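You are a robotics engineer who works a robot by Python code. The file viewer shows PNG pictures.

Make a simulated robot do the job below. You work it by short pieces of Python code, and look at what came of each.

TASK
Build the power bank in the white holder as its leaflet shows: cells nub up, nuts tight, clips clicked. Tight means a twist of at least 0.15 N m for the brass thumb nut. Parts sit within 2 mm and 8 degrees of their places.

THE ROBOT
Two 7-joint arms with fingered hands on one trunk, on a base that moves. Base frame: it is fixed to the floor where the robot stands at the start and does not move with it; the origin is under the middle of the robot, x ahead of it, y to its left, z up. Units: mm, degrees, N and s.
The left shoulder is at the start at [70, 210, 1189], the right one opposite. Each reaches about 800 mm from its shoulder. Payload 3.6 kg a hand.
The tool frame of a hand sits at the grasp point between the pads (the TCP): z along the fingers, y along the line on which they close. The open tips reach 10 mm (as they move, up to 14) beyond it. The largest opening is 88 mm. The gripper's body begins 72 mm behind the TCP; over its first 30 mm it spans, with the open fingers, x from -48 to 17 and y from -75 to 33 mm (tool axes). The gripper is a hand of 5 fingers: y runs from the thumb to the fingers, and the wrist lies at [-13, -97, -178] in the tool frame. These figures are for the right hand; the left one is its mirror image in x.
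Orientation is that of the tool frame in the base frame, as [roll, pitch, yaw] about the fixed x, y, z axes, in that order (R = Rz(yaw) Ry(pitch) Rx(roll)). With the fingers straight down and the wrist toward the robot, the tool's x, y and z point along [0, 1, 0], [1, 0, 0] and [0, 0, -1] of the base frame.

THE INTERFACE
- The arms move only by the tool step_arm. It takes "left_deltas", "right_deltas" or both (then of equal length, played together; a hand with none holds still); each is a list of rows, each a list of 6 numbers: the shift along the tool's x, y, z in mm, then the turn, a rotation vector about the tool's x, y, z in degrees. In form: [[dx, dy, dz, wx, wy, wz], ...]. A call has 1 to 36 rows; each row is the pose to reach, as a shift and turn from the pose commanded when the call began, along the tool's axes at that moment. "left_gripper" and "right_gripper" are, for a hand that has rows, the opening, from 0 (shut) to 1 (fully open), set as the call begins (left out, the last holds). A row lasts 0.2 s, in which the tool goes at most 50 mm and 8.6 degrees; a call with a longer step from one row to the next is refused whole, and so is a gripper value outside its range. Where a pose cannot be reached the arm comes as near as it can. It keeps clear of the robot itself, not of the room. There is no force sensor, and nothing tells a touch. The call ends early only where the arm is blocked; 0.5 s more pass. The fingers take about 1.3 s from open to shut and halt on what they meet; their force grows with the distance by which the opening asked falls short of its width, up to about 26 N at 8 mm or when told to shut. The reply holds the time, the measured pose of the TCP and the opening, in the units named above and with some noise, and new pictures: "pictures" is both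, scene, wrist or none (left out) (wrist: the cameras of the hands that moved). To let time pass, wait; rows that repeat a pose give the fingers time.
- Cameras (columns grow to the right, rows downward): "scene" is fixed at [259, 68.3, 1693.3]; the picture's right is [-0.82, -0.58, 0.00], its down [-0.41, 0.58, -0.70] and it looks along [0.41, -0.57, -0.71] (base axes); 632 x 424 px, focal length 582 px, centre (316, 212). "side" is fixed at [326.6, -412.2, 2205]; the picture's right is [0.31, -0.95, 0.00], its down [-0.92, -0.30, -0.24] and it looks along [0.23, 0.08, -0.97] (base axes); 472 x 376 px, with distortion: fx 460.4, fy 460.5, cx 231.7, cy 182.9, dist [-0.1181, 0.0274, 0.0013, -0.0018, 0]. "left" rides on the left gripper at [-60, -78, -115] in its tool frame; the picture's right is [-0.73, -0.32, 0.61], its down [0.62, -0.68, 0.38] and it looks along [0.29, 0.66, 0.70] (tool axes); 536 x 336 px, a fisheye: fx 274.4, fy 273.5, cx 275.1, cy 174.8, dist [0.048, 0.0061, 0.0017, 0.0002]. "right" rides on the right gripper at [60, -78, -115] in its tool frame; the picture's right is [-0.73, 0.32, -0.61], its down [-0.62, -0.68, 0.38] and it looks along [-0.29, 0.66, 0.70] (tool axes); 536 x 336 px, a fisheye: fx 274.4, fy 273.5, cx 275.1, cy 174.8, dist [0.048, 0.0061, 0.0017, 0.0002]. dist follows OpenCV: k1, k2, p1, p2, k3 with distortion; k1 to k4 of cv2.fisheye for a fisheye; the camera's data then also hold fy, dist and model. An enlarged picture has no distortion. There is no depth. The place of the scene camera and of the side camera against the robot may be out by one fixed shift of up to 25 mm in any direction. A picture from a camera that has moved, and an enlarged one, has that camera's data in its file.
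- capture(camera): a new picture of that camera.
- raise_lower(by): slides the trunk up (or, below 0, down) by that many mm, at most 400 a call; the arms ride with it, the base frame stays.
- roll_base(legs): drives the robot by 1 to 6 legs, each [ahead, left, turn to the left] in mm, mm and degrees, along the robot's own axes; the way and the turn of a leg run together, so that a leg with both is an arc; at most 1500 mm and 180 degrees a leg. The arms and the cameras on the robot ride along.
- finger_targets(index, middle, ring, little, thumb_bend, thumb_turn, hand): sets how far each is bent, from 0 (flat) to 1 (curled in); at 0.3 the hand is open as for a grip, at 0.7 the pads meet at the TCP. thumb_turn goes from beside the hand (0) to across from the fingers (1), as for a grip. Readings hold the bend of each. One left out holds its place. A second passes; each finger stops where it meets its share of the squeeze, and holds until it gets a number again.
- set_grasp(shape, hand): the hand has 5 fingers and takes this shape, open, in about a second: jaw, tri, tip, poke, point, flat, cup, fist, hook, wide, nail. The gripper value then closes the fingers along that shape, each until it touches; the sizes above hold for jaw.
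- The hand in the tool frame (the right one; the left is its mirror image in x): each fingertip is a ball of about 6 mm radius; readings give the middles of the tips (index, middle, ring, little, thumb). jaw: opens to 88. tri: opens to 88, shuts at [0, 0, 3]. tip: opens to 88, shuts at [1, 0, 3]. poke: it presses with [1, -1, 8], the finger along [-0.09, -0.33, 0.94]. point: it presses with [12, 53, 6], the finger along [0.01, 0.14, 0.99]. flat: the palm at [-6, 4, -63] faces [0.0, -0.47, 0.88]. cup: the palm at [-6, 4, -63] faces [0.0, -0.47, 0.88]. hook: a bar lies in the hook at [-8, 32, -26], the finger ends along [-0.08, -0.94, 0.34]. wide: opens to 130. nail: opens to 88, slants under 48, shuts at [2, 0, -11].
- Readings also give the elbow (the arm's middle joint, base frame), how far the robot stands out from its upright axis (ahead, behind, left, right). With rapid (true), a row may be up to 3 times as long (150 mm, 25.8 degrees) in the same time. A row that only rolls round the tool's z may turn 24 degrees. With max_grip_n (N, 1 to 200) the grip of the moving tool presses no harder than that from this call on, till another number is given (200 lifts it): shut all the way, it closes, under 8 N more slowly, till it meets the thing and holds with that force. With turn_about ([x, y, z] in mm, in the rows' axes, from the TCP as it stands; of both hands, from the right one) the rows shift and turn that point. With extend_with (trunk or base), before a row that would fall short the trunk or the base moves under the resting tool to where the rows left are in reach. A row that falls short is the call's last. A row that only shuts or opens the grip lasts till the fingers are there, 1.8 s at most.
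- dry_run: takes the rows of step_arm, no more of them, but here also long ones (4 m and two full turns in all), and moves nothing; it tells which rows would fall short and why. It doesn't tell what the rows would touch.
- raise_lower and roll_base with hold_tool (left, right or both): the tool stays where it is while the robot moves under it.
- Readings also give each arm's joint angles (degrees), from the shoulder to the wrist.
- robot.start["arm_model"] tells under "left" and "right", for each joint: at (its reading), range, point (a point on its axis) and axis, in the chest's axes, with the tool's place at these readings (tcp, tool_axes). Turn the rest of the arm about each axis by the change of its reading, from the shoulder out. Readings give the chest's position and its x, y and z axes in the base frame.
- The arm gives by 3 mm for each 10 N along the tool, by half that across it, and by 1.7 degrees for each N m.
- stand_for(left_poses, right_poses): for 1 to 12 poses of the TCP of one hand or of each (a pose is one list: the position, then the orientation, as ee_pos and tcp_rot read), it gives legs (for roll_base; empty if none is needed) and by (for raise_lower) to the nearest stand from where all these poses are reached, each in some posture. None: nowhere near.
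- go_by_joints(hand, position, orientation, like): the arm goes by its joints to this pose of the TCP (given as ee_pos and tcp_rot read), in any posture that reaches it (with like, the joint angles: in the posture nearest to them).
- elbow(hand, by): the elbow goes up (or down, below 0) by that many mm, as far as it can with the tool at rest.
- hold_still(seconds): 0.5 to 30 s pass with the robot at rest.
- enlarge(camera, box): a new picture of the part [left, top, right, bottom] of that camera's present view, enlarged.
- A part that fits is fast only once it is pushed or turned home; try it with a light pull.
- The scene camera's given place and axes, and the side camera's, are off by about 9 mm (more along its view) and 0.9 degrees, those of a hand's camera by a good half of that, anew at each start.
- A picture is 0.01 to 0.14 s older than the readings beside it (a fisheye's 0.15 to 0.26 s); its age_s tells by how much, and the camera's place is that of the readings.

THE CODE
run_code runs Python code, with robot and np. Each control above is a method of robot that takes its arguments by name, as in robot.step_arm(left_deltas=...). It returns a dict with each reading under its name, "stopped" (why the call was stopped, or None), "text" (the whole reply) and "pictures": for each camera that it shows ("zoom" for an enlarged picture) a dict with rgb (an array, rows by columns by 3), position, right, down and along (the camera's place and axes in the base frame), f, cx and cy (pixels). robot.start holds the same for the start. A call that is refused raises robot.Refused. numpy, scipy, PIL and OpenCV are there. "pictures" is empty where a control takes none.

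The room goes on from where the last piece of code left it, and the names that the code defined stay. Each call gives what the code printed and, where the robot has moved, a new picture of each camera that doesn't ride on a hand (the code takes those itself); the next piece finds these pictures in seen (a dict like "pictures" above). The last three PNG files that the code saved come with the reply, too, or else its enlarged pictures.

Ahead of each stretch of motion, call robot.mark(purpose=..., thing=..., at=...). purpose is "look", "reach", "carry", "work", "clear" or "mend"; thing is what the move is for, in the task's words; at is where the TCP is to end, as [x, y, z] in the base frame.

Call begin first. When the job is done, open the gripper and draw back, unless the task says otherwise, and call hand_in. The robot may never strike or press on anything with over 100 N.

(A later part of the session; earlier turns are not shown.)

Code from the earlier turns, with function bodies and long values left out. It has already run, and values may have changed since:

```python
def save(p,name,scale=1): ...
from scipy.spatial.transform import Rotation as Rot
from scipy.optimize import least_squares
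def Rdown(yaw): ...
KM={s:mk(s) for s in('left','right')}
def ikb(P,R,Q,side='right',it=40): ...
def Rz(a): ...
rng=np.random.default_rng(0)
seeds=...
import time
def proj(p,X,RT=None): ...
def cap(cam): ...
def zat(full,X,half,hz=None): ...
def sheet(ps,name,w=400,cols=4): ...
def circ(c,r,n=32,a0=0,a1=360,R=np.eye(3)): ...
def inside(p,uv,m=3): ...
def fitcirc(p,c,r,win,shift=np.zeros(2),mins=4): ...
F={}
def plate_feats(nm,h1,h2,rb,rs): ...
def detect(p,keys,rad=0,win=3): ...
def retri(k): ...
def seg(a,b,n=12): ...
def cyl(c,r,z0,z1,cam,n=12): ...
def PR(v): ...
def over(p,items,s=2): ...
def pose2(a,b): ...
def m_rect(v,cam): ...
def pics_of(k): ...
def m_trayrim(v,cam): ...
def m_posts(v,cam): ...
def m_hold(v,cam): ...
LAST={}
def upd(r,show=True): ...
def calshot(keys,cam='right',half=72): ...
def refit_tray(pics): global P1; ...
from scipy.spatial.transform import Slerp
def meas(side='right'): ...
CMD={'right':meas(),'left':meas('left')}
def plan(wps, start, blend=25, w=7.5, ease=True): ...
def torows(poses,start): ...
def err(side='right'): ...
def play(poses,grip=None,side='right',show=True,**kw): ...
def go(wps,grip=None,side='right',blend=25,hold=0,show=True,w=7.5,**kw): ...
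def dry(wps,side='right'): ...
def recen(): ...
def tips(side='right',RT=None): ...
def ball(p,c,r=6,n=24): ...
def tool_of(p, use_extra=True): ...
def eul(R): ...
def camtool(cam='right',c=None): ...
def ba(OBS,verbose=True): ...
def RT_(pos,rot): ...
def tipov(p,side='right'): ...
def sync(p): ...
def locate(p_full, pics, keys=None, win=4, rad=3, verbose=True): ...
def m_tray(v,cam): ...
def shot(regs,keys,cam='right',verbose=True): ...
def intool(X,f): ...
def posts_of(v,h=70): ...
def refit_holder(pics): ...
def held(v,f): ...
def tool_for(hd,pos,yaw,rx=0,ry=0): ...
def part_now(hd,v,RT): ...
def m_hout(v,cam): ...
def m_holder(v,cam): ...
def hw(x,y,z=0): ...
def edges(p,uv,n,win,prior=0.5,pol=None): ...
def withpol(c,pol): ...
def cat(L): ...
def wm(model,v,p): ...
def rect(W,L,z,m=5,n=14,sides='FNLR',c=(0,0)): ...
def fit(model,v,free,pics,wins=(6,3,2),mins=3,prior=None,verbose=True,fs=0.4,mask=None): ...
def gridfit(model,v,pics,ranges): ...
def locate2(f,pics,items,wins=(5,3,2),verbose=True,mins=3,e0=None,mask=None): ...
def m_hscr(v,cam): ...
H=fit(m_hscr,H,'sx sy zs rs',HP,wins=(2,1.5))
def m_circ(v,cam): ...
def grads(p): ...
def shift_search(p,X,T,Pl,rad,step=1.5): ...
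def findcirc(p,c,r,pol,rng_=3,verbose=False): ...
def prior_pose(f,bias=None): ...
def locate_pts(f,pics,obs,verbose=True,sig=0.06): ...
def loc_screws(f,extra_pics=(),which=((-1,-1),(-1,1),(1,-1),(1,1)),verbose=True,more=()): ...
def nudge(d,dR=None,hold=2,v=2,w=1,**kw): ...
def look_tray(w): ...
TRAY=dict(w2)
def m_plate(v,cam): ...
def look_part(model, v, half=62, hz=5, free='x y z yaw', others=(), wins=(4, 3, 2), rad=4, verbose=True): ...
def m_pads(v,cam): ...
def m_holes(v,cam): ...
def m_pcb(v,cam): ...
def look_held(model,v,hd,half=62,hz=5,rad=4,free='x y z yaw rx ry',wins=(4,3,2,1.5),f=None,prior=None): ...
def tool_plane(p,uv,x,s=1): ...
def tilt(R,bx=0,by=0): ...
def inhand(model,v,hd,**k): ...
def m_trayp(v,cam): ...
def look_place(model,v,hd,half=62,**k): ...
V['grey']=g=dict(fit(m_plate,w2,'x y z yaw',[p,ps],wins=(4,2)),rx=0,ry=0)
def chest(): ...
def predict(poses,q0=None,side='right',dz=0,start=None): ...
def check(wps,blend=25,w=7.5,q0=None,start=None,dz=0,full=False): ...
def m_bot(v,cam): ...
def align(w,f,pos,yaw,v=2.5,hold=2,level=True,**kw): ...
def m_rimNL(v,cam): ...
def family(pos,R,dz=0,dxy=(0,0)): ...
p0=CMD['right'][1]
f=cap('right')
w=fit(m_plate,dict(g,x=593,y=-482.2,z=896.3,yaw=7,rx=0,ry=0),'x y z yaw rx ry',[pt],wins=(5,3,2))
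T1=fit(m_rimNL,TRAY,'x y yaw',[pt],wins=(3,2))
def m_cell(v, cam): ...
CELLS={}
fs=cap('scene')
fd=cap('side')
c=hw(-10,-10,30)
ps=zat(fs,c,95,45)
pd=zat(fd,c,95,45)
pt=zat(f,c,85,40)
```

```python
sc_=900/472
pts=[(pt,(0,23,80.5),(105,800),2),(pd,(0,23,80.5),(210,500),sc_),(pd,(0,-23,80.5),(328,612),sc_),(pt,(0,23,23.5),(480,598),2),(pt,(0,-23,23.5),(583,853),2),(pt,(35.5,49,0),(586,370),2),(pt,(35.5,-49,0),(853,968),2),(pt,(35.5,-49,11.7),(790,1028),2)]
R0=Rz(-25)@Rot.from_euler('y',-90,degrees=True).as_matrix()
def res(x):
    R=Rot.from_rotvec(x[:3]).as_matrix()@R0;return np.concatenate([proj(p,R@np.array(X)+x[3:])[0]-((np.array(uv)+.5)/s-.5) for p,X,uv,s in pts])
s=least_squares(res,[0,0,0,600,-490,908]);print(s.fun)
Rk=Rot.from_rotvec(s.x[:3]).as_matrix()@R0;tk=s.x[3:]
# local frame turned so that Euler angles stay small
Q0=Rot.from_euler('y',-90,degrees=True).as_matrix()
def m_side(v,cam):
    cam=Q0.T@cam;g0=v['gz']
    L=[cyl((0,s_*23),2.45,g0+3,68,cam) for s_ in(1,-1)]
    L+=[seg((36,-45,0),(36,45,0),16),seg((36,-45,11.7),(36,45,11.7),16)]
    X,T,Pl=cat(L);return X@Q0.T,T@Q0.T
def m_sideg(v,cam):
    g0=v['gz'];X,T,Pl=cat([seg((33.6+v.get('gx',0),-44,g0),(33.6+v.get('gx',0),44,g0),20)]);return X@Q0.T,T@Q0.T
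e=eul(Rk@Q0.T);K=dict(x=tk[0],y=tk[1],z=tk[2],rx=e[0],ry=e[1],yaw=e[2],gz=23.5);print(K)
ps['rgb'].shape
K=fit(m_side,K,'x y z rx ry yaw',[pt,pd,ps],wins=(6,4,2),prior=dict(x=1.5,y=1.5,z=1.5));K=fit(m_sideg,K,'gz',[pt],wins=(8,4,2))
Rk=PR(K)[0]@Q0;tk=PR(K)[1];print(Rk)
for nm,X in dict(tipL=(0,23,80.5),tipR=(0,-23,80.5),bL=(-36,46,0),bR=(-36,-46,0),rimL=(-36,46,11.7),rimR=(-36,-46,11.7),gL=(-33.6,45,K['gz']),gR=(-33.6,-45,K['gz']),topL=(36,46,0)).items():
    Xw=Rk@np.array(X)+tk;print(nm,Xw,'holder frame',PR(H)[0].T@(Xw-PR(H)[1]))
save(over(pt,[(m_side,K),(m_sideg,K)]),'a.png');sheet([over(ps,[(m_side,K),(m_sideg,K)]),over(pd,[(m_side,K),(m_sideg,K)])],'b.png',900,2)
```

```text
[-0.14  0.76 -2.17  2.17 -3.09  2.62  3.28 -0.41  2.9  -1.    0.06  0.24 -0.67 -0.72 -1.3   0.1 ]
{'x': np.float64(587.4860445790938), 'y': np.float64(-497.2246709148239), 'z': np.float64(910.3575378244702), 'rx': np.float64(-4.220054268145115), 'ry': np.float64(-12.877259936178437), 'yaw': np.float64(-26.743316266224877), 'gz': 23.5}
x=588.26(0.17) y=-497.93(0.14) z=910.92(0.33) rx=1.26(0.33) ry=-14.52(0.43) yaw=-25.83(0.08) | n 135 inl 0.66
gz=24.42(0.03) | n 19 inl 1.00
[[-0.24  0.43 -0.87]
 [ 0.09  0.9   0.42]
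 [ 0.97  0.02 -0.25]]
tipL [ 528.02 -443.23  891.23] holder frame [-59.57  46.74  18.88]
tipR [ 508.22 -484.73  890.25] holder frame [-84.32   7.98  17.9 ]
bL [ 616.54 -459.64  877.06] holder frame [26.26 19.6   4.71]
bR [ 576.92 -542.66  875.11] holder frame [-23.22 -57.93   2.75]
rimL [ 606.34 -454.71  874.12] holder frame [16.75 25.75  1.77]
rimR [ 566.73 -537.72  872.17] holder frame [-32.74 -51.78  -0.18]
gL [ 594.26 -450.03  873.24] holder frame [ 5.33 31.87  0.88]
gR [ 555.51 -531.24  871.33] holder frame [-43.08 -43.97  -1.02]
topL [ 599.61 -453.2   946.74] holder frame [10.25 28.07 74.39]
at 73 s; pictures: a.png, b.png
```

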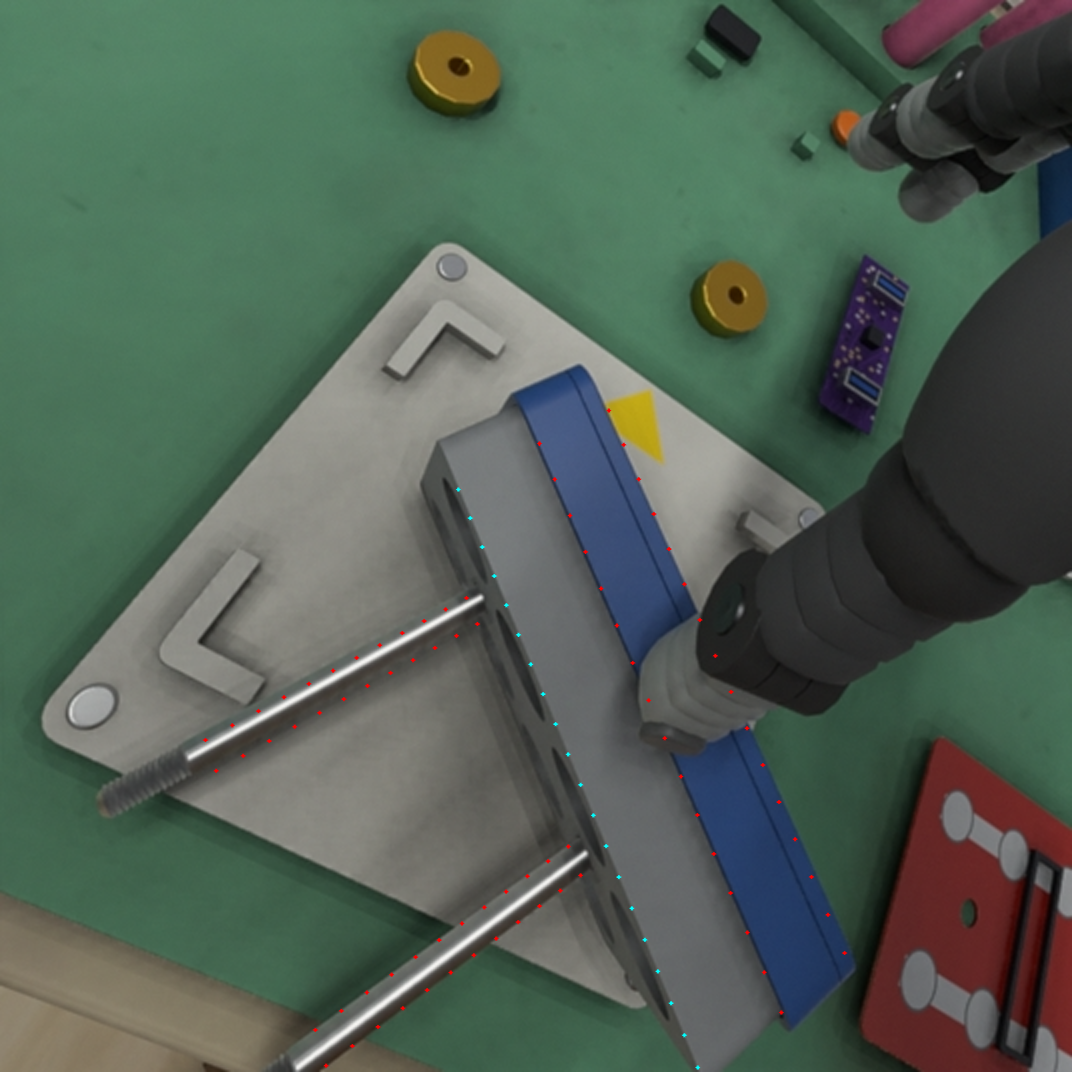

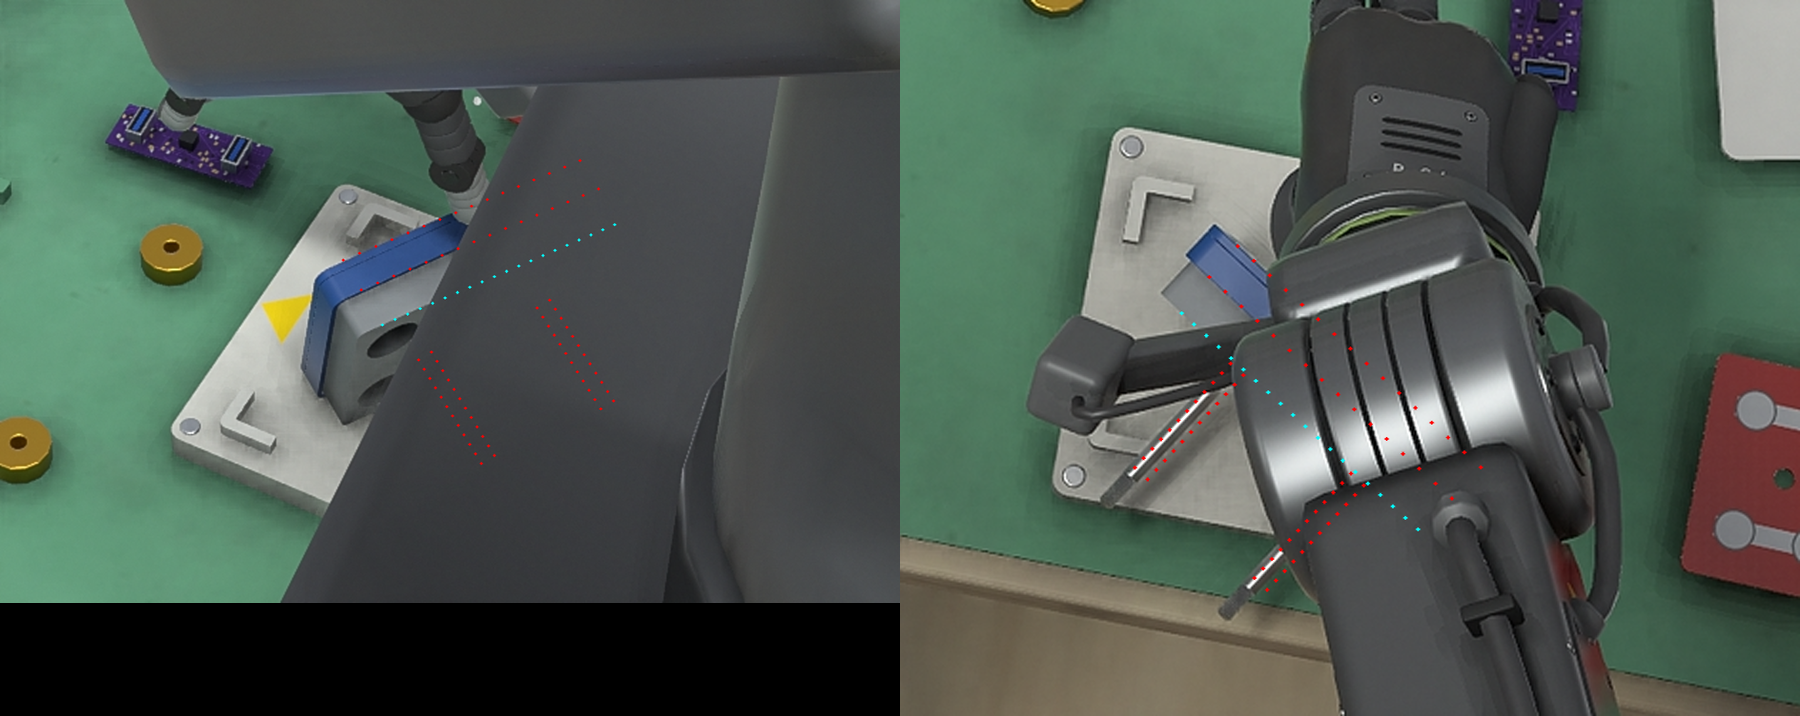

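```python
def loc_screws(f,extra_pics=(),which=((-1,-1),(-1,1),(1,-1),(1,1)),verbose=True,more=()):
    prior_pose(f);obs=[];ps=[]
    for sx,sy in which:
        X=hw(sx*50.0,sy*58.0,0.2);uv=proj(f,X)
        if not inside(f,uv,-45)[0]: continue
        p=None
        for hf in((14,) if inside(f,uv,5)[0] else ())+(26,40):
            try: p=zat(f,X,hf,4)
            except Exception: p=None
            if p is not None:
                p['extra']=f['extra']
                if inside(p,proj(p,X),20)[0]: break
                p=None
        if p is None: continue
        best_=None
        for pol in(-1,):
            c=findcirc(p,X,2.9,pol,rng_=4)
        if verbose: print((sx,sy),'r %.2f q %.2f'%(c['r'],c['q']),end='; ')
        if c['q']>0.62 and abs(c['r']-2.9)<0.25: obs.append((p,X,proj(p,[c['x'],c['y'],c['z']])[0]));ps.append(p)
    obs+=list(more)
    if obs: locate_pts(f,ps+list(extra_pics),obs,verbose)
    else:
        for p in extra_pics: p['extra']=f['extra']
    return obs
obs=loc_screws(f,[pt])
s=least_squares(res,s.x);print(s.fun);Rk=Rot.from_rotvec(s.x[:3]).as_matrix()@R0;tk=s.x[3:];print(eul(Rk@Q0.T),tk)
def pinch_pose(Rk,tk,h=71,lean=30):
    yv=Rk[:,1];d=Rk[:,2]*[1,1,0];d/=np.linalg.norm(d);zv=-np.cos(np.radians(lean))*np.array([0,0,1.])-np.sin(np.radians(lean))*d
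    zv-=yv*(zv@yv);zv/=np.linalg.norm(zv);R=np.c_[np.cross(yv,zv),yv,zv];return Rk@np.array([0,0,h])+tk,R
pc,Rp=pinch_pose(Rk,tk);print(pc,eul(Rp))
CMD['right']=tool_of(f);p0=CMD['right'][1]
for lean in(30,):
    pc,Rp=pinch_pose(Rk,tk,71,lean);Rm=Slerp([0,1],Rot.from_matrix(np.array([CMD['right'][0],Rp])))(0.8).as_matrix()
    wps=[([520,-462,985],Rm,25),(pc-Rp[:,2]*60,Rp,20),(pc-Rp[:,2]*3,Rp,20),(pc+[0,0,70]-Rk[:,2]*60,Rdown(64),15),([593,-482,975],Rdown(95),20)]
    check(wps,15,w=6,full=True)
```

```text
(-1, 1) r 2.81 q 1.00; (1, -1) r 2.77 q 0.44; (1, 1) r 3.04 q 1.00; pts 2 max res 0.00 tool [ 618.16 -472.75  970.92] [-179.87   -0.19   96.98] vs reading [-0.64 -0.95  0.12]
[-0.14  0.76 -2.17  2.17 -3.1   2.62  3.28 -0.41  2.9  -1.    0.06  0.24 -0.67 -0.72 -1.3   0.1 ]
[ -4.22 -12.88 -26.75] [ 587.48 -497.23  910.38]
[ 525.67 -466.08  894.55] [-175.25   29.99  154.69]
rows 26 min|q6| 0 max step 21 margin 0 err 0.0 end q [-16. 111. -43. 103. -14.  45.  46.] elbow [ 457. -573. 1400.]
[ 101.  123. -134.  129.   43.  -33.   28.] [ 612. -472.  972.]
[  97.  125. -132.  130.   42.  -31.   23.] [ 601. -471.  973.]
[  94.  126. -131.  132.   40.  -27.   18.] [ 589. -470.  975.]
[  90.  127. -130.  133.   39.  -24.   14.] [ 578. -468.  977.]
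[  86.  128. -129.  135.   37.  -21.    9.] [ 566. -467.  978.]
[  82.  130. -129.  136.   35.  -17.    5.] [ 555. -466.  980.]
[  79.  131. -128.  137.   33.  -14.    1.] [ 543. -465.  982.]
[  76.  132. -128.  138.   30.  -10.   -3.] [ 532. -463.  983.]
[  74.  132. -130.  138.   26.   -7.   -6.] [ 522. -461.  981.]
[  76.  133. -135.  137.   21.   -6.  -11.] [ 512. -456.  968.]
[  80.  132. -141.  135.   17.   -5.  -15.] [ 504. -451.  951.]
[  84.  131. -145.  131.   15.   -4.  -16.] [ 508. -454.  932.]
[  89.  129. -147.  127.   15.   -4.  -16.] [ 516. -459.  915.]
[  90.  126. -147.  124.   16.   -3.  -14.] [ 527. -466.  904.]
[  79.  118. -140.  123.   22.   -0.   -9.] [ 535. -471.  914.]
[  63.  113. -125.  122.   26.    4.   -3.] [ 543. -475.  926.]
[  42.  111. -106.  121.   26.    9.    6.] [ 551. -479.  938.]
[ 24. 111. -89. 119.  22.  15.  18.] [ 559. -483.  949.]
[ 12. 112. -77. 116.  17.  20.  29.] [ 567. -487.  961.]
[  4. 114. -69. 113.  13.  27.  39.] [ 575. -491.  973.]
[ -1. 113. -63. 110.   8.  31.  43.] [ 580. -490.  977.]
[ -5. 113. -59. 108.   3.  34.  44.] [ 583. -489.  977.]
[ -8. 112. -54. 107.  -2.  37.  44.] [ 586. -487.  976.]
[-11. 112. -50. 105.  -6.  40.  45.] [ 589. -485.  976.]
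[-14. 111. -45. 103. -11.  43.  45.] [ 592. -483.  975.]
[-16. 111. -43. 103. -14.  45.  46.] [ 593. -482.  975.]
at 73 s; pictures: 383_zoom.png, 384_zoom.png, 385_zoom.png
```

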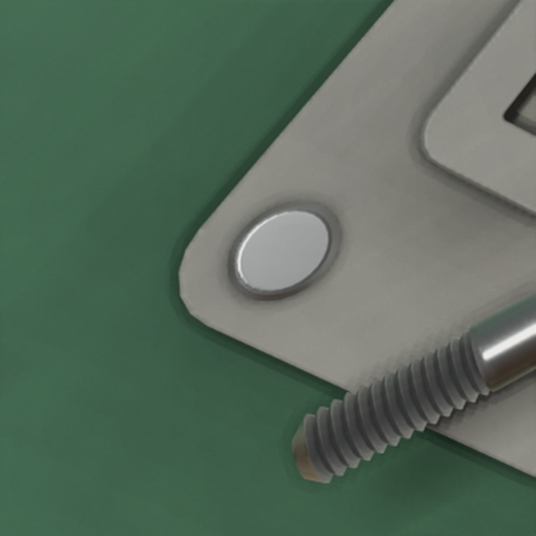

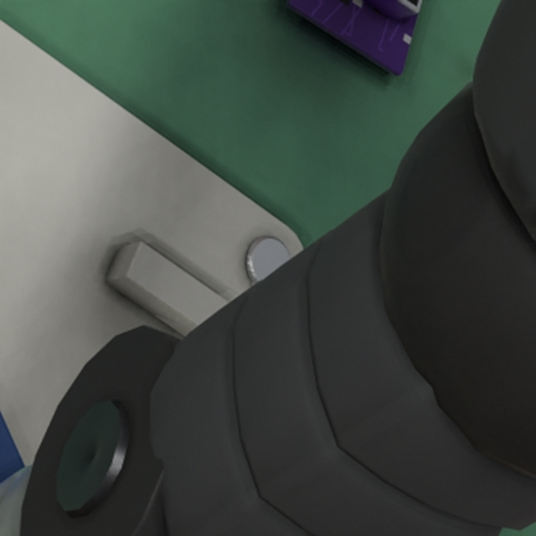

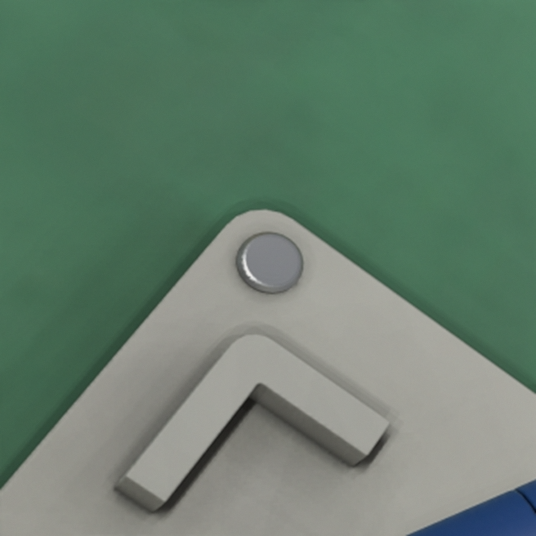

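```python
def predict(poses,q0=None,side='right',dz=0,start=None):
    Rc,c=chest();c=c+(np.array([0,0,dz]) if np.isscalar(dz) else np.array(dz));q=np.array(LAST[side+'_joint angles'] if q0 is None else q0,float)[None];out=[q[0].copy()];el=[]
    prev=CMD[side] if start is None else start;em=0
    for R,t in poses:
        rv=Rot.from_matrix(prev[0].T@R).as_rotvec()
        for a in(0.5,1):
            Ri=prev[0]@Rot.from_rotvec(rv*a).as_matrix();ti=prev[1]+(t-prev[1])*a
            q,e,pts=ikb(Rc.T@(ti-c),Rc.T@Ri,q,side,it=3)
        out.append(q[0].copy());el.append(Rc@pts[0,3]+c);prev=(R,t);em=max(em,e[0])
    return np.array(out),np.array(el),em
rg=KM['right'][5]
def summ(Q,e): return int(np.abs(Q[:,5]).min()),int(np.minimum(Q-rg[:,0],rg[:,1]-Q).min()),int(np.abs(np.diff(Q,axis=0)).max()),round(float(e),1)
R_now,p_now=CMD['right']
pc,Rp=pinch_pose(Rk,tk,71,28)
for d in [(dx,dy,dz) for dx,dy in((0,0),(-60,0),(-60,50),(-110,0),(-110,40)) for dz in(-60,-110,-160)]:
    d=np.array(d,float)
    # the tool is held while the body moves
    Q,el,e=predict([(R_now,p_now-d*a) for a in np.linspace(0.1,1,8)]);q1=Q[-1]
    ps1=plan([([520,-462,985],Rp,40),(pc-Rp[:,2]*60,Rp,30),(pc,Rp,30),(pc+[0,0,70]-Rk[:,2]*60,Rdown(64),25),([593,-482,975],Rdown(95),25),([593,-482,942],Rdown(95),25)],CMD['right'],15,8)
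    Q1,el1,e1=predict(ps1,q1,dz=d)
    ps2=plan([([876,-508,1000],Rdown(7),48),([876,-508,920],Rdown(7),48),([876,-508,1000],Rdown(7),48),([611,-480,1005],Rdown(7),48),([575,-450,1005],Rdown(29),48),([575,-450,950],Rdown(29),48),([575,-500,950],Rdown(-15),48)],CMD['right'],15,8)
    Q2,el2,e2=predict(ps2,q1,dz=d)
    print(d,'body',summ(Q,e),'mend',summ(Q1,e1),'cells',summ(Q2,e2),'elbow min z',el1[:,2].min().round(0))
```

```text
[  0.   0. -60.] body (35, 9, 2, 0.0) mend (0, 0, 37, 0.0) cells (26, 3, 12, 0.0) elbow min z 1232.0
[   0.    0. -110.] body (35, 6, 3, 0.0) mend (19, 0, 14, 28.6) cells (36, 0, 12, 0.0) elbow min z 1189.0
[   0.    0. -160.] body (35, 5, 5, 0.0) mend (33, 0, 11, 63.9) cells (46, 0, 12, 21.7) elbow min z 1132.0
[-60.   0. -60.] body (35, 13, 1, 0.0) mend (11, 4, 37, 0.0) cells (28, 12, 16, 0.0) elbow min z 1221.0
[ -60.    0. -110.] body (35, 13, 3, 0.0) mend (29, 0, 14, 0.0) cells (36, 8, 16, 0.0) elbow min z 1177.0
[ -60.    0. -160.] body (35, 12, 5, 0.0) mend (45, 0, 10, 52.4) cells (45, 6, 16, 0.0) elbow min z 1101.0
[-60.  50. -60.] body (34, 13, 3, 0.0) mend (23, 2, 13, 0.0) cells (34, 17, 19, 0.0) elbow min z 1221.0
[ -60.   50. -110.] body (35, 13, 4, 0.0) mend (37, 0, 11, 39.7) cells (40, 16, 18, 0.0) elbow min z 1157.0
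[ -60.   50. -160.] body (35, 13, 6, 0.0) mend (50, 0, 10, 87.9) cells (47, 14, 18, 0.0) elbow min z 1092.0
[-110.    0.  -60.] body (35, 13, 2, 0.0) mend (17, 9, 28, 0.0) cells (31, 7, 29, 4.5) elbow min z 1224.0
[-110.    0. -110.] body (35, 13, 3, 0.0) mend (30, 1, 15, 0.0) cells (41, 16, 25, 0.0) elbow min z 1170.0
[-110.    0. -160.] body (35, 13, 4, 0.0) mend (43, 0, 11, 52.8) cells (47, 12, 24, 0.0) elbow min z 1106.0
[-110.   40.  -60.] body (35, 13, 3, 0.0) mend (20, 4, 12, 0.0) cells (32, 0, 43, 1912.8) elbow min z 1223.0
[-110.   40. -110.] body (35, 13, 4, 0.0) mend (34, 0, 10, 27.7) cells (42, 0, 47, 1875.7) elbow min z 1161.0
[-110.   40. -160.] body (35, 13, 5, 0.0) mend (46, 0, 9, 96.0) cells (51, 14, 34, 10.3) elbow min z 1101.0
at 73 s; pictures: none, as the robot has not moved
```

```python
for d in [(-70,15,-80),(-70,15,-95),(-80,0,-90)]:
    d=np.array(d,float)
    Q,el,e=predict([(R_now,p_now-d*a) for a in np.linspace(0.1,1,8)]);q1=Q[-1]
    ps1=plan([([520,-462,985],Rp,40),(pc-Rp[:,2]*60,Rp,30),(pc,Rp,30),(pc+[0,0,65]-Rk[:,2]*65,Rdown(64),25),([593,-482,958],Rdown(95),25),([593,-482,942],Rdown(95),25)],CMD['right'],15,8)
    Q1,el1,e1=predict(ps1,q1,dz=d);print(d,summ(Q1,e1))
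    if d[2]==-95:
        for q,pp,ee in zip(Q1[1:],ps1,el1): print(q.round(0),pp[1].round(0),ee.round(0))
```

```text
[-70.  15. -80.] (21, 6, 15, 0.0)
[-70.  15. -95.] (27, 4, 13, 0.0)
[ 101.  116. -112.  125.   67.  -47.   18.] [ 612. -472.  972.] [ 241. -584. 1193.]
[  99.  118. -111.  127.   68.  -45.    8.] [ 600. -471.  974.] [ 226. -581. 1194.]
[  98.  121. -110.  129.   70.  -43.   -1.] [ 588. -469.  975.] [ 211. -579. 1196.]
[  96.  124. -109.  131.   73.  -42.  -12.] [ 576. -468.  977.] [ 197. -575. 1199.]
[  94.  126. -108.  133.   76.  -40.  -22.] [ 563. -467.  979.] [ 183. -571. 1203.]
[  92.  129. -107.  135.   80.  -39.  -34.] [ 551. -465.  981.] [ 169. -566. 1208.]
[  91.  132. -107.  136.   84.  -38.  -46.] [ 539. -464.  982.] [ 155. -561. 1212.]
[  90.  134. -107.  137.   89.  -38.  -58.] [ 527. -463.  983.] [ 143. -555. 1215.]
[  90.  136. -110.  138.   89.  -36.  -65.] [ 514. -458.  972.] [ 131. -549. 1215.]
[  90.  136. -116.  138.   83.  -32.  -64.] [ 505. -452.  946.] [ 131. -548. 1212.]
[  92.  133. -122.  134.   81.  -29.  -65.] [ 515. -458.  919.] [ 148. -556. 1202.]
[  94.  128. -125.  128.   84.  -27.  -67.] [ 529. -468.  901.] [ 170. -566. 1197.]
[  94.  124. -118.  124.   98.  -37.  -70.] [ 543. -475.  919.] [ 191. -573. 1200.]
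[  95.  120. -114.  118.  107.  -46.  -71.] [ 556. -482.  938.] [ 212. -579. 1201.]
[  96.  116. -110.  111.  114.  -55.  -70.] [ 570. -488.  957.] [ 238. -584. 1202.]
[  97.  111. -109.  104.  120.  -63.  -71.] [ 582. -492.  970.] [ 266. -587. 1204.]
[  98.  108. -110.  101.  122.  -67.  -78.] [ 585. -491.  969.] [ 282. -588. 1205.]
[  98.  104. -111.   98.  124.  -71.  -85.] [ 588. -488.  965.] [ 299. -587. 1206.]
[  99.  101. -112.   95.  125.  -74.  -92.] [ 591. -485.  961.] [ 316. -586. 1208.]
[  98.   98. -114.   93.  126.  -76.  -98.] [ 593. -482.  954.] [ 332. -584. 1210.]
[  97.   97. -115.   92.  127.  -74.  -99.] [ 593. -482.  942.] [ 336. -583. 1210.]
[-80.   0. -90.] (24, 4, 18, 0.0)
at 73 s; pictures: none, as the robot has not moved
```

```python
robot.mark(purpose='mend',thing='tipped base tray',at=pc.tolist())
upd(robot.raise_lower(by=-95,hold_tool='right'))
if LAST['right_ee_pos'][2]>966:
    upd(robot.roll_base(legs=[[-65.5,29,0]]));print(LAST['robot x, y, heading'])
    upd(robot.set_grasp(shape='tip',hand='right'));print(LAST['right_fingertips'])
    time.sleep(0.3);f=cap('right');obs=loc_screws(f);pt2=zat(f,tk+Rk[:,2]*35,75,30);pt2['extra']=f['extra']
    e=eul(Rk@Q0.T);K=dict(x=tk[0],y=tk[1],z=tk[2],rx=e[0],ry=e[1],yaw=e[2],gz=24)
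    fd=cap('side');pd2=zat(fd,tk+Rk[:,2]*35,85,40)
    save(over(pt2,[(m_side,K),(m_sideg,K)]),'a.png');save(over(pd2,[(m_side,K),(m_sideg,K)]),'b.png')
```

```text
t 75.5 stop None pos [619.0, -472.8, 971.8] rot [-179.9, -0.2, 96.9] open 82.2 q [94.6, 127.2, -109.5, 136.8, 63.1, -46.2, 22.5] elbow [249.6, -583.9, 1200.7] chest z 1224.8
t 77.3 stop None pos [548.5, -459.4, 971.1] rot [-180.0, -0.2, 96.9] open 82.2 q [94.6, 127.3, -109.7, 136.9, 62.8, -46.0, 22.5] elbow [174.7, -570.7, 1202.2] chest z 1224.4
[166.1, -90.6, 11.9]
t 78.2 stop None pos [546.6, -458.5, 970.8] rot [179.9, -0.2, 96.9] open 87.8 q [94.6, 127.4, -109.7, 136.9, 62.8, -46.0, 22.5] elbow [174.7, -570.7, 1202.2] chest z 1223.5
[[0.6, 49.1, 1.7], [-7.8, -2.8, -38.1], [-21.0, -6.5, -46.8], [-29.9, -6.4, -51.9], [-0.2, -50.0, 0.6]]
(-1, -1) r 5.20 q 0.25; (-1, 1) r 2.92 q 0.75; (1, -1) r 2.81 q 0.38; (1, 1) r 2.99 q 0.88; pts 2 max res 0.01 tool [ 547.13 -458.77  970.53] [-179.98   -0.16   96.98] vs reading [ 0.53 -0.27 -0.27]
at 78 s; pictures: scene, side, a.png, b.png
```

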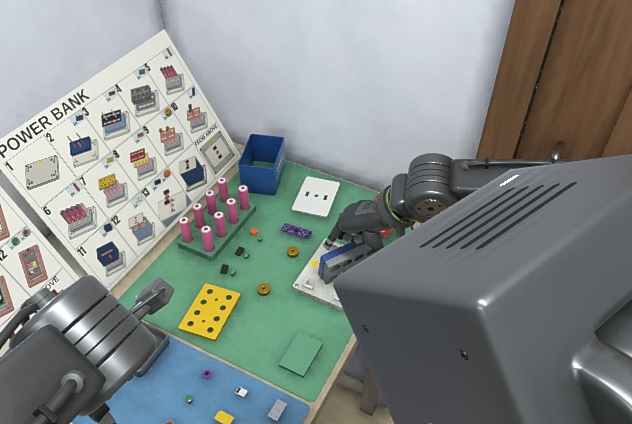

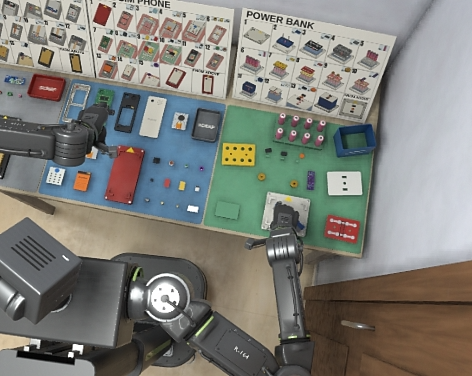

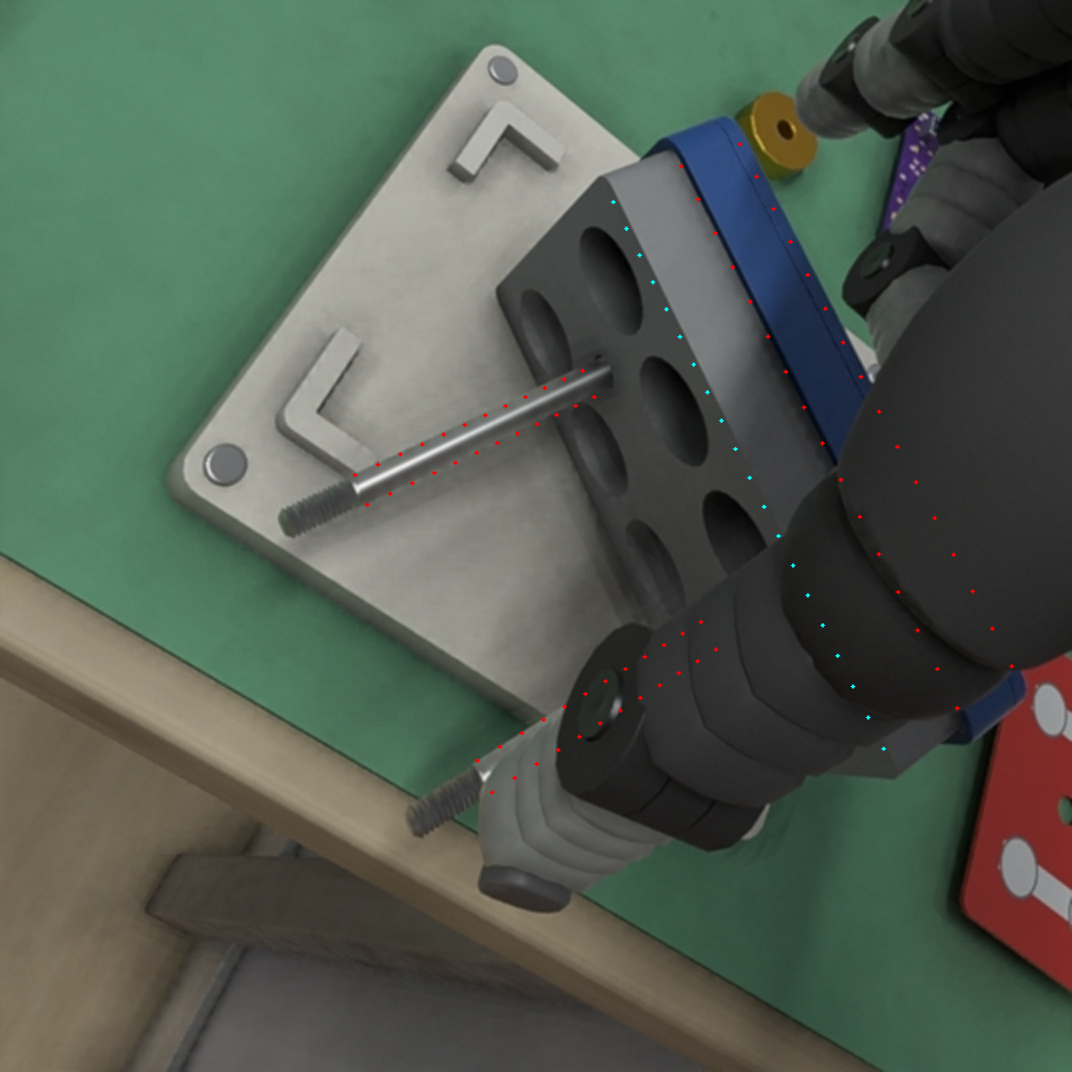

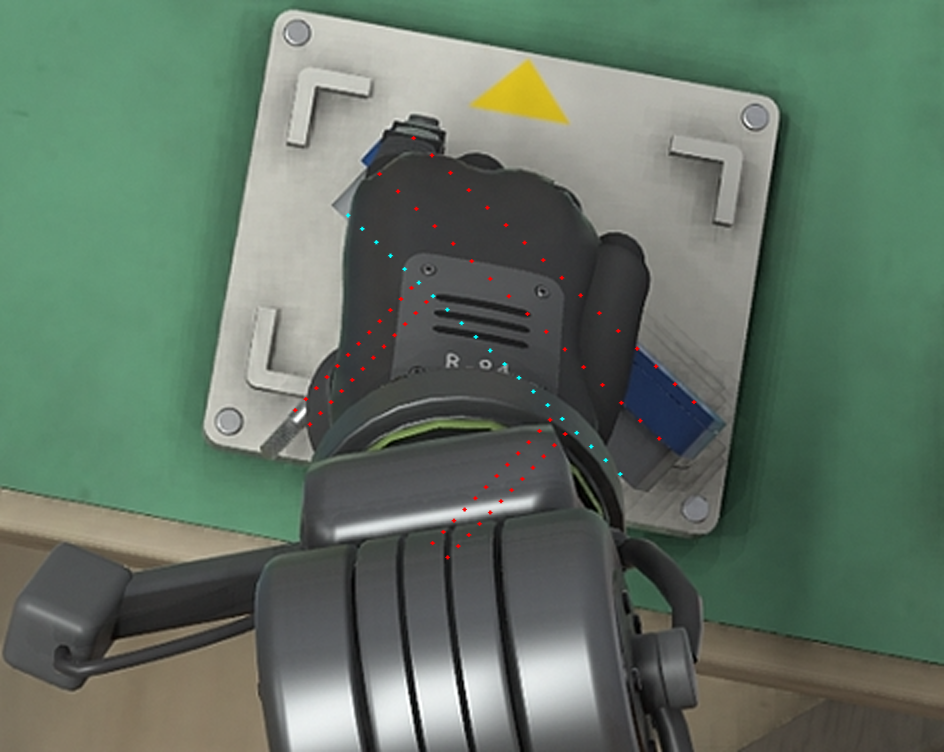

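```python
pts2=pts+[(pt2,(0,23,80.5),(286,523),2),(pt2,(0,-23,80.5),(413,823),2),(pt2,(0,23,24),(606,373),2),(pt2,(35.5,49,0),(730,120),2)]
def res(x,pts=pts2):
    R=Rot.from_rotvec(x[:3]).as_matrix()@R0;return np.concatenate([(proj(p,R@np.array(X)+x[3:])[0]-((np.array(uv)+.5)/s_-.5))*np.linalg.norm(tk-p['position'])/p['f'] for p,X,uv,s_ in pts])
s=least_squares(res,s.x,loss='soft_l1',f_scale=0.5);print(s.fun);Rk=Rot.from_rotvec(s.x[:3]).as_matrix()@R0;tk=s.x[3:];print(eul(Rk@Q0.T),tk)
sync(f);pc,Rp=pinch_pose(Rk,tk,71,28);print(pc)
wps=[([520,-460,972],Slerp([0,1],Rot.from_matrix(np.array([CMD['right'][0],Rp])))(0.85).as_matrix(),25),(pc-Rp[:,2]*55,Rp,20),(pc-Rp[:,2]*22,Rp,14)]
check(wps,10,w=6.5)
go(wps,blend=10,w=6.5,hold=2,grip=0.78,max_grip_n=8);print(LAST['right_fingertips'])
time.sleep(0.3);f=cap('right');obs=loc_screws(f);pt3=zat(f,tk+Rk[:,2]*55,60,30);pt3['extra']=f['extra']
e=eul(Rk@Q0.T);K=dict(x=tk[0],y=tk[1],z=tk[2],rx=e[0],ry=e[1],yaw=e[2],gz=24)
fd=cap('side');pd3=zat(fd,tk+Rk[:,2]*55,70,30)
save(over(pt3,[(m_side,K),(m_sideg,K),tipov(pt3)]),'a.png');save(over(pd3,[(m_side,K),(m_sideg,K),tipov(pd3)]),'b.png')
```

```text
[ 0.38  0.06 -1.04  0.93 -1.39  1.08  1.84 -0.66  1.85 -0.98  0.2  -0.2   0.26 -0.17 -0.08  0.22 -0.54  0.4  -0.9   0.13 -0.06  0.08  0.    0.15]
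[ -3.74 -13.5  -26.51] [ 587.78 -496.98  911.42]
[ 526.01 -466.16  894.85]
rows 14 min|q6| 19 max step 10 margin 6 err 0.0 end q [  81.  127. -119.  132.   84.  -19.  -64.] elbow [ 172. -568. 1235.]
t 81.5 stop None pos [518.7, -459.3, 913.2] rot [-175.9, 27.9, 154.5] open 71.1 q [81.3, 127.3, -119.2, 132.4, 82.4, -18.9, -63.3] elbow [173.9, -566.9, 1237.6] chest z 1227.4
   off cmd [ 1.32  1.01 -1.02] [ 0.06  0.08 -0.04]
[[0.4, 40.1, 3.9], [-7.1, -2.8, -39.9], [-21.0, -5.9, -45.9], [-31.2, -7.6, -51.9], [1.2, -40.3, 3.5]]
(-1, -1) r 3.00 q 0.90; (-1, 1) r 2.88 q 0.31; (1, -1) r 2.78 q 0.46; (1, 1) r 3.10 q 0.40; pts 1 max res 0.00 tool [ 518.21 -460.13  913.63] [-175.91   27.77  154.48] vs reading [-0.49 -0.83  0.43]
at 82 s; pictures: scene, side, a.png, b.png
```

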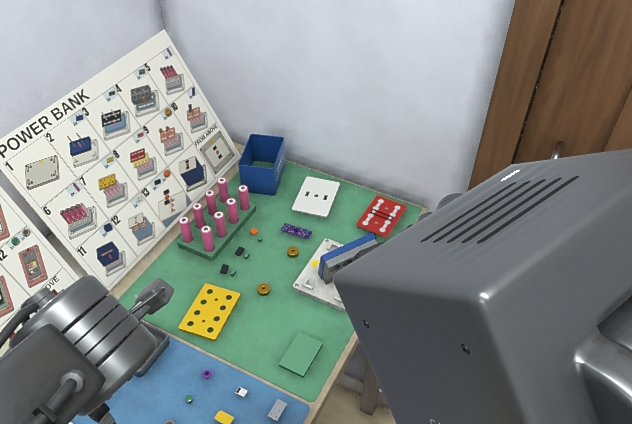

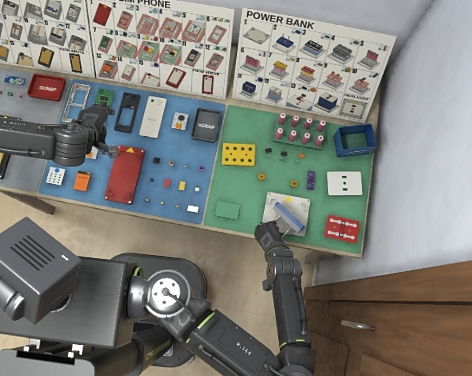

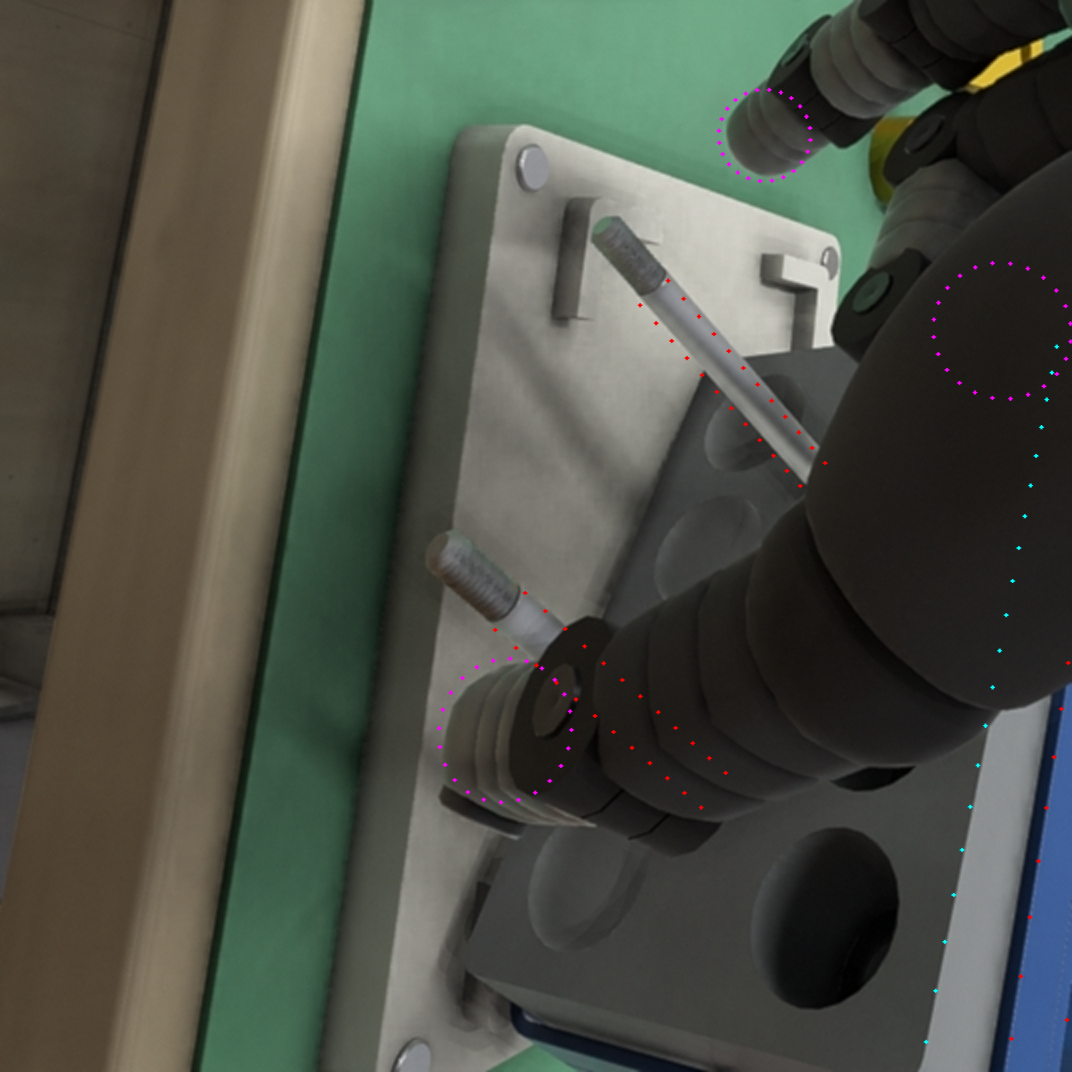

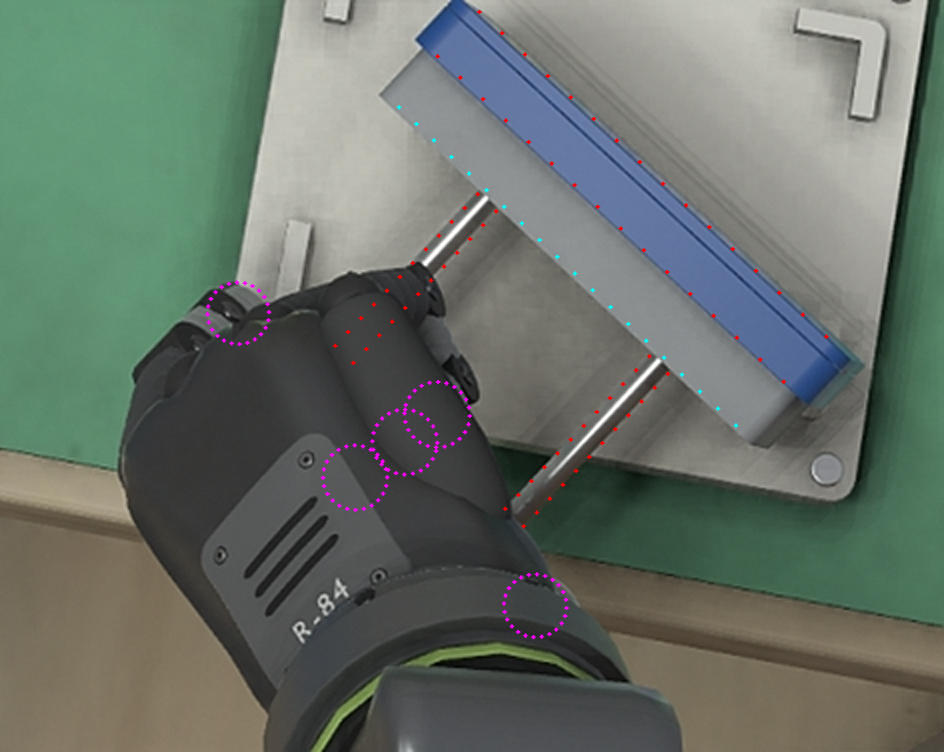

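```python
man=lambda p,X,uv,s=2:(p,np.array(X),(np.array(uv,float)+.5)/s-.5)
locate_pts(f,[pt3],obs+[man(pt3,hw(-50,58,0.2),(533,166)),man(pt3,hw(50,58,0.2),(831,261))],sig=0.2)
pts3=pts2+[(pt3,(0,23,80.5),(605,231),2),(pt3,(0,-23,80.5),(443,551),2),(pt3,(0,23,70),(652,280),2),(pt3,(0,-23,70),(503,602),2)]*2
pts3=[q for q in pts3 if q[0] is not pd]
s=least_squares(lambda x:res(x,pts3),s.x,loss='soft_l1',f_scale=0.5);print(s.fun);Rk=Rot.from_rotvec(s.x[:3]).as_matrix()@R0;tk=s.x[3:];print(eul(Rk@Q0.T),tk)
sync(f);pc,Rp=pinch_pose(Rk,tk,70,28);pg=pc-Rp[:,2]*2.6-Rp[:,0]*0.7;print(pc)
wps=[(pg-Rp[:,2]*10,Rp,8),(pg,Rp,6)];check(wps,3);go(wps,blend=3,hold=2)
time.sleep(0.3);f=cap('right');prior_pose(f);pt4=zat(f,pc,42,15);pt4['extra']=f['extra']
e=eul(Rk@Q0.T);K=dict(x=tk[0],y=tk[1],z=tk[2],rx=e[0],ry=e[1],yaw=e[2],gz=24)
def m_postK(v,cam):
    cam=Q0.T@cam;X,T,Pl=cat([cyl((0,s_*23),2.45,30,80,cam,16) for s_ in(1,-1)]+[circ((0,s_*23,80.5),1.6,8) for s_ in(1,-1)]);return X@Q0.T,T@Q0.T
save(over(pt4,[(m_postK,K),tipov(pt4)]),'a.png');print(intool([Rk@np.array([0,s_*23,70])+tk for s_ in(1,-1)],f))
```

```text
pts 3 max res 0.08 tool [ 518.43 -460.19  913.81] [-176.04   27.74  154.32] vs reading [-0.27 -0.89  0.61]
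[-0.13  0.63  1.9  -0.56  2.04 -0.71  0.78 -0.37  1.03 -0.27  0.8   0.22 -0.35  0.37 -0.51  0.41  0.19 -0.01  0.61 -0.08 -0.3  -0.6  -0.12 -0.56 -0.43  0.13
  0.04 -0.09 -0.3  -0.6  -0.12 -0.56 -0.43  0.13  0.04 -0.09]
[ -3.61 -12.9  -26.49] [ 587.67 -496.95  911.86]
[ 526.6  -466.51  896.23]
rows 4 min|q6| 16 max step 1 margin 12 err 0.0 end q [  82.  124. -122.  128.   83.  -16.  -65.] elbow [ 189. -575. 1232.]
t 82.8 stop None pos [525.6, -466.4, 900.4] rot [-175.7, 28.2, 154.5] open 71.1 q [81.8, 124.5, -121.6, 129.1, 82.1, -16.6, -63.8] elbow [186.2, -573.0, 1235.5] chest z 1227.4
   off cmd [-0.53 -0.31  1.55] [-0.34 -0.07 -0.22]
[[  0.59  23.75   4.  ]
 [  0.54 -22.25   4.29]]
at 83 s; pictures: scene, side, a.png
```

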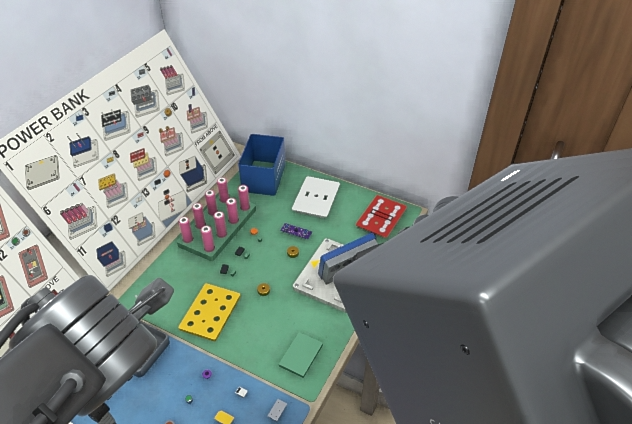

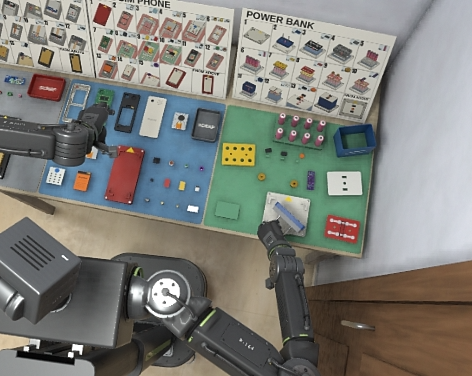

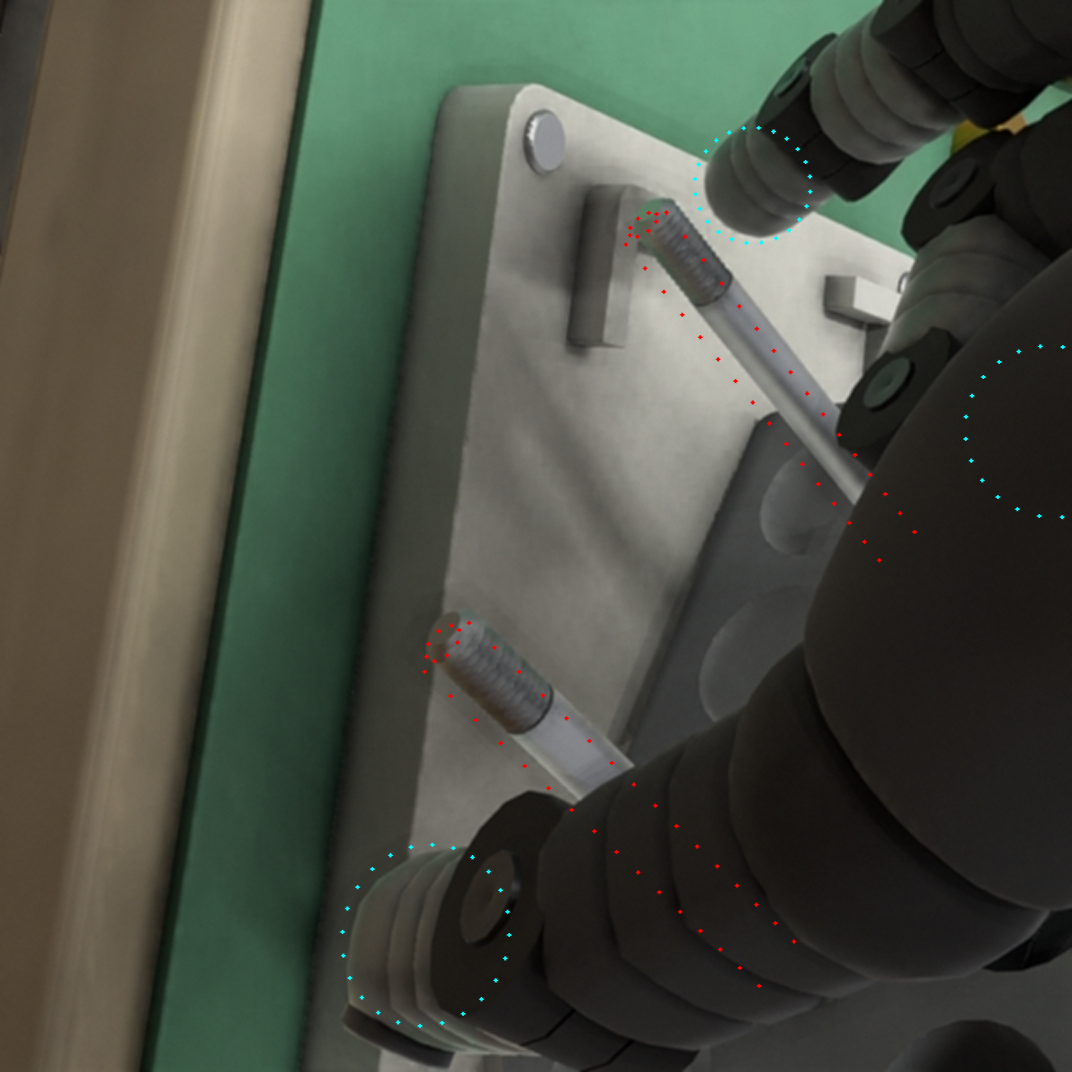

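```python
Wk=lambda X:Rk@np.array(X,float)+tk
locate_pts(f,[pt4],[man(pt4,hw(-50,58,0.2),(545,141)),man(pt4,Wk((0,23,80.5)),(652,222)),man(pt4,Wk((0,-23,80.5)),(443,638)),man(pt4,Wk((0,23,70)),(711,289)),man(pt4,Wk((0,-23,70)),(531,710))],sig=0.3)
pin=intool([Wk((0,s_*23,70)) for s_ in(1,-1)],f);print(pin)
sync(f);d=pin.mean(0)-[0.8,0.3,2.6];print(d)
R,p0=CMD['right']
if np.linalg.norm(d)>0.9: go([(p0+R@d,R,2)],hold=0)
go([(CMD['right'][1],None,1)],grip=0.42,max_grip_n=7.5,hold=1);print(LAST['right_fingertips'])
time.sleep(0.5);f=cap('right');prior_pose(f);pt4=zat(f,pc,42,15);pt4['extra']=f['extra']
save(over(pt4,[(m_postK,K),tipov(pt4)]),'a.png')
```

```text
pts 5 max res 0.51 tool [ 525.56 -466.84  899.29] [-175.6    28.07  154.53] vs reading [-0.04 -0.44 -1.11]
[[  0.75  23.98   2.83]
 [  0.71 -22.02   3.18]]
[-0.07  0.68  0.4 ]
t 84.4 stop None pos [525.6, -466.5, 900.5] rot [-175.7, 28.2, 154.6] open 45.9 q [81.9, 124.5, -121.5, 129.2, 82.0, -16.6, -63.6] elbow [186.2, -573.0, 1235.5] chest z 1227.4
   off cmd [0.04 0.34 1.21] [ 0.02 -0.16  0.12]
[[0.2, 28.4, 4.6], [-6.1, -3.3, -46.9], [-21.0, -5.7, -51.4], [-29.8, -6.9, -57.0], [0.6, -29.9, 3.2]]
at 84 s; pictures: scene, side, a.png
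```

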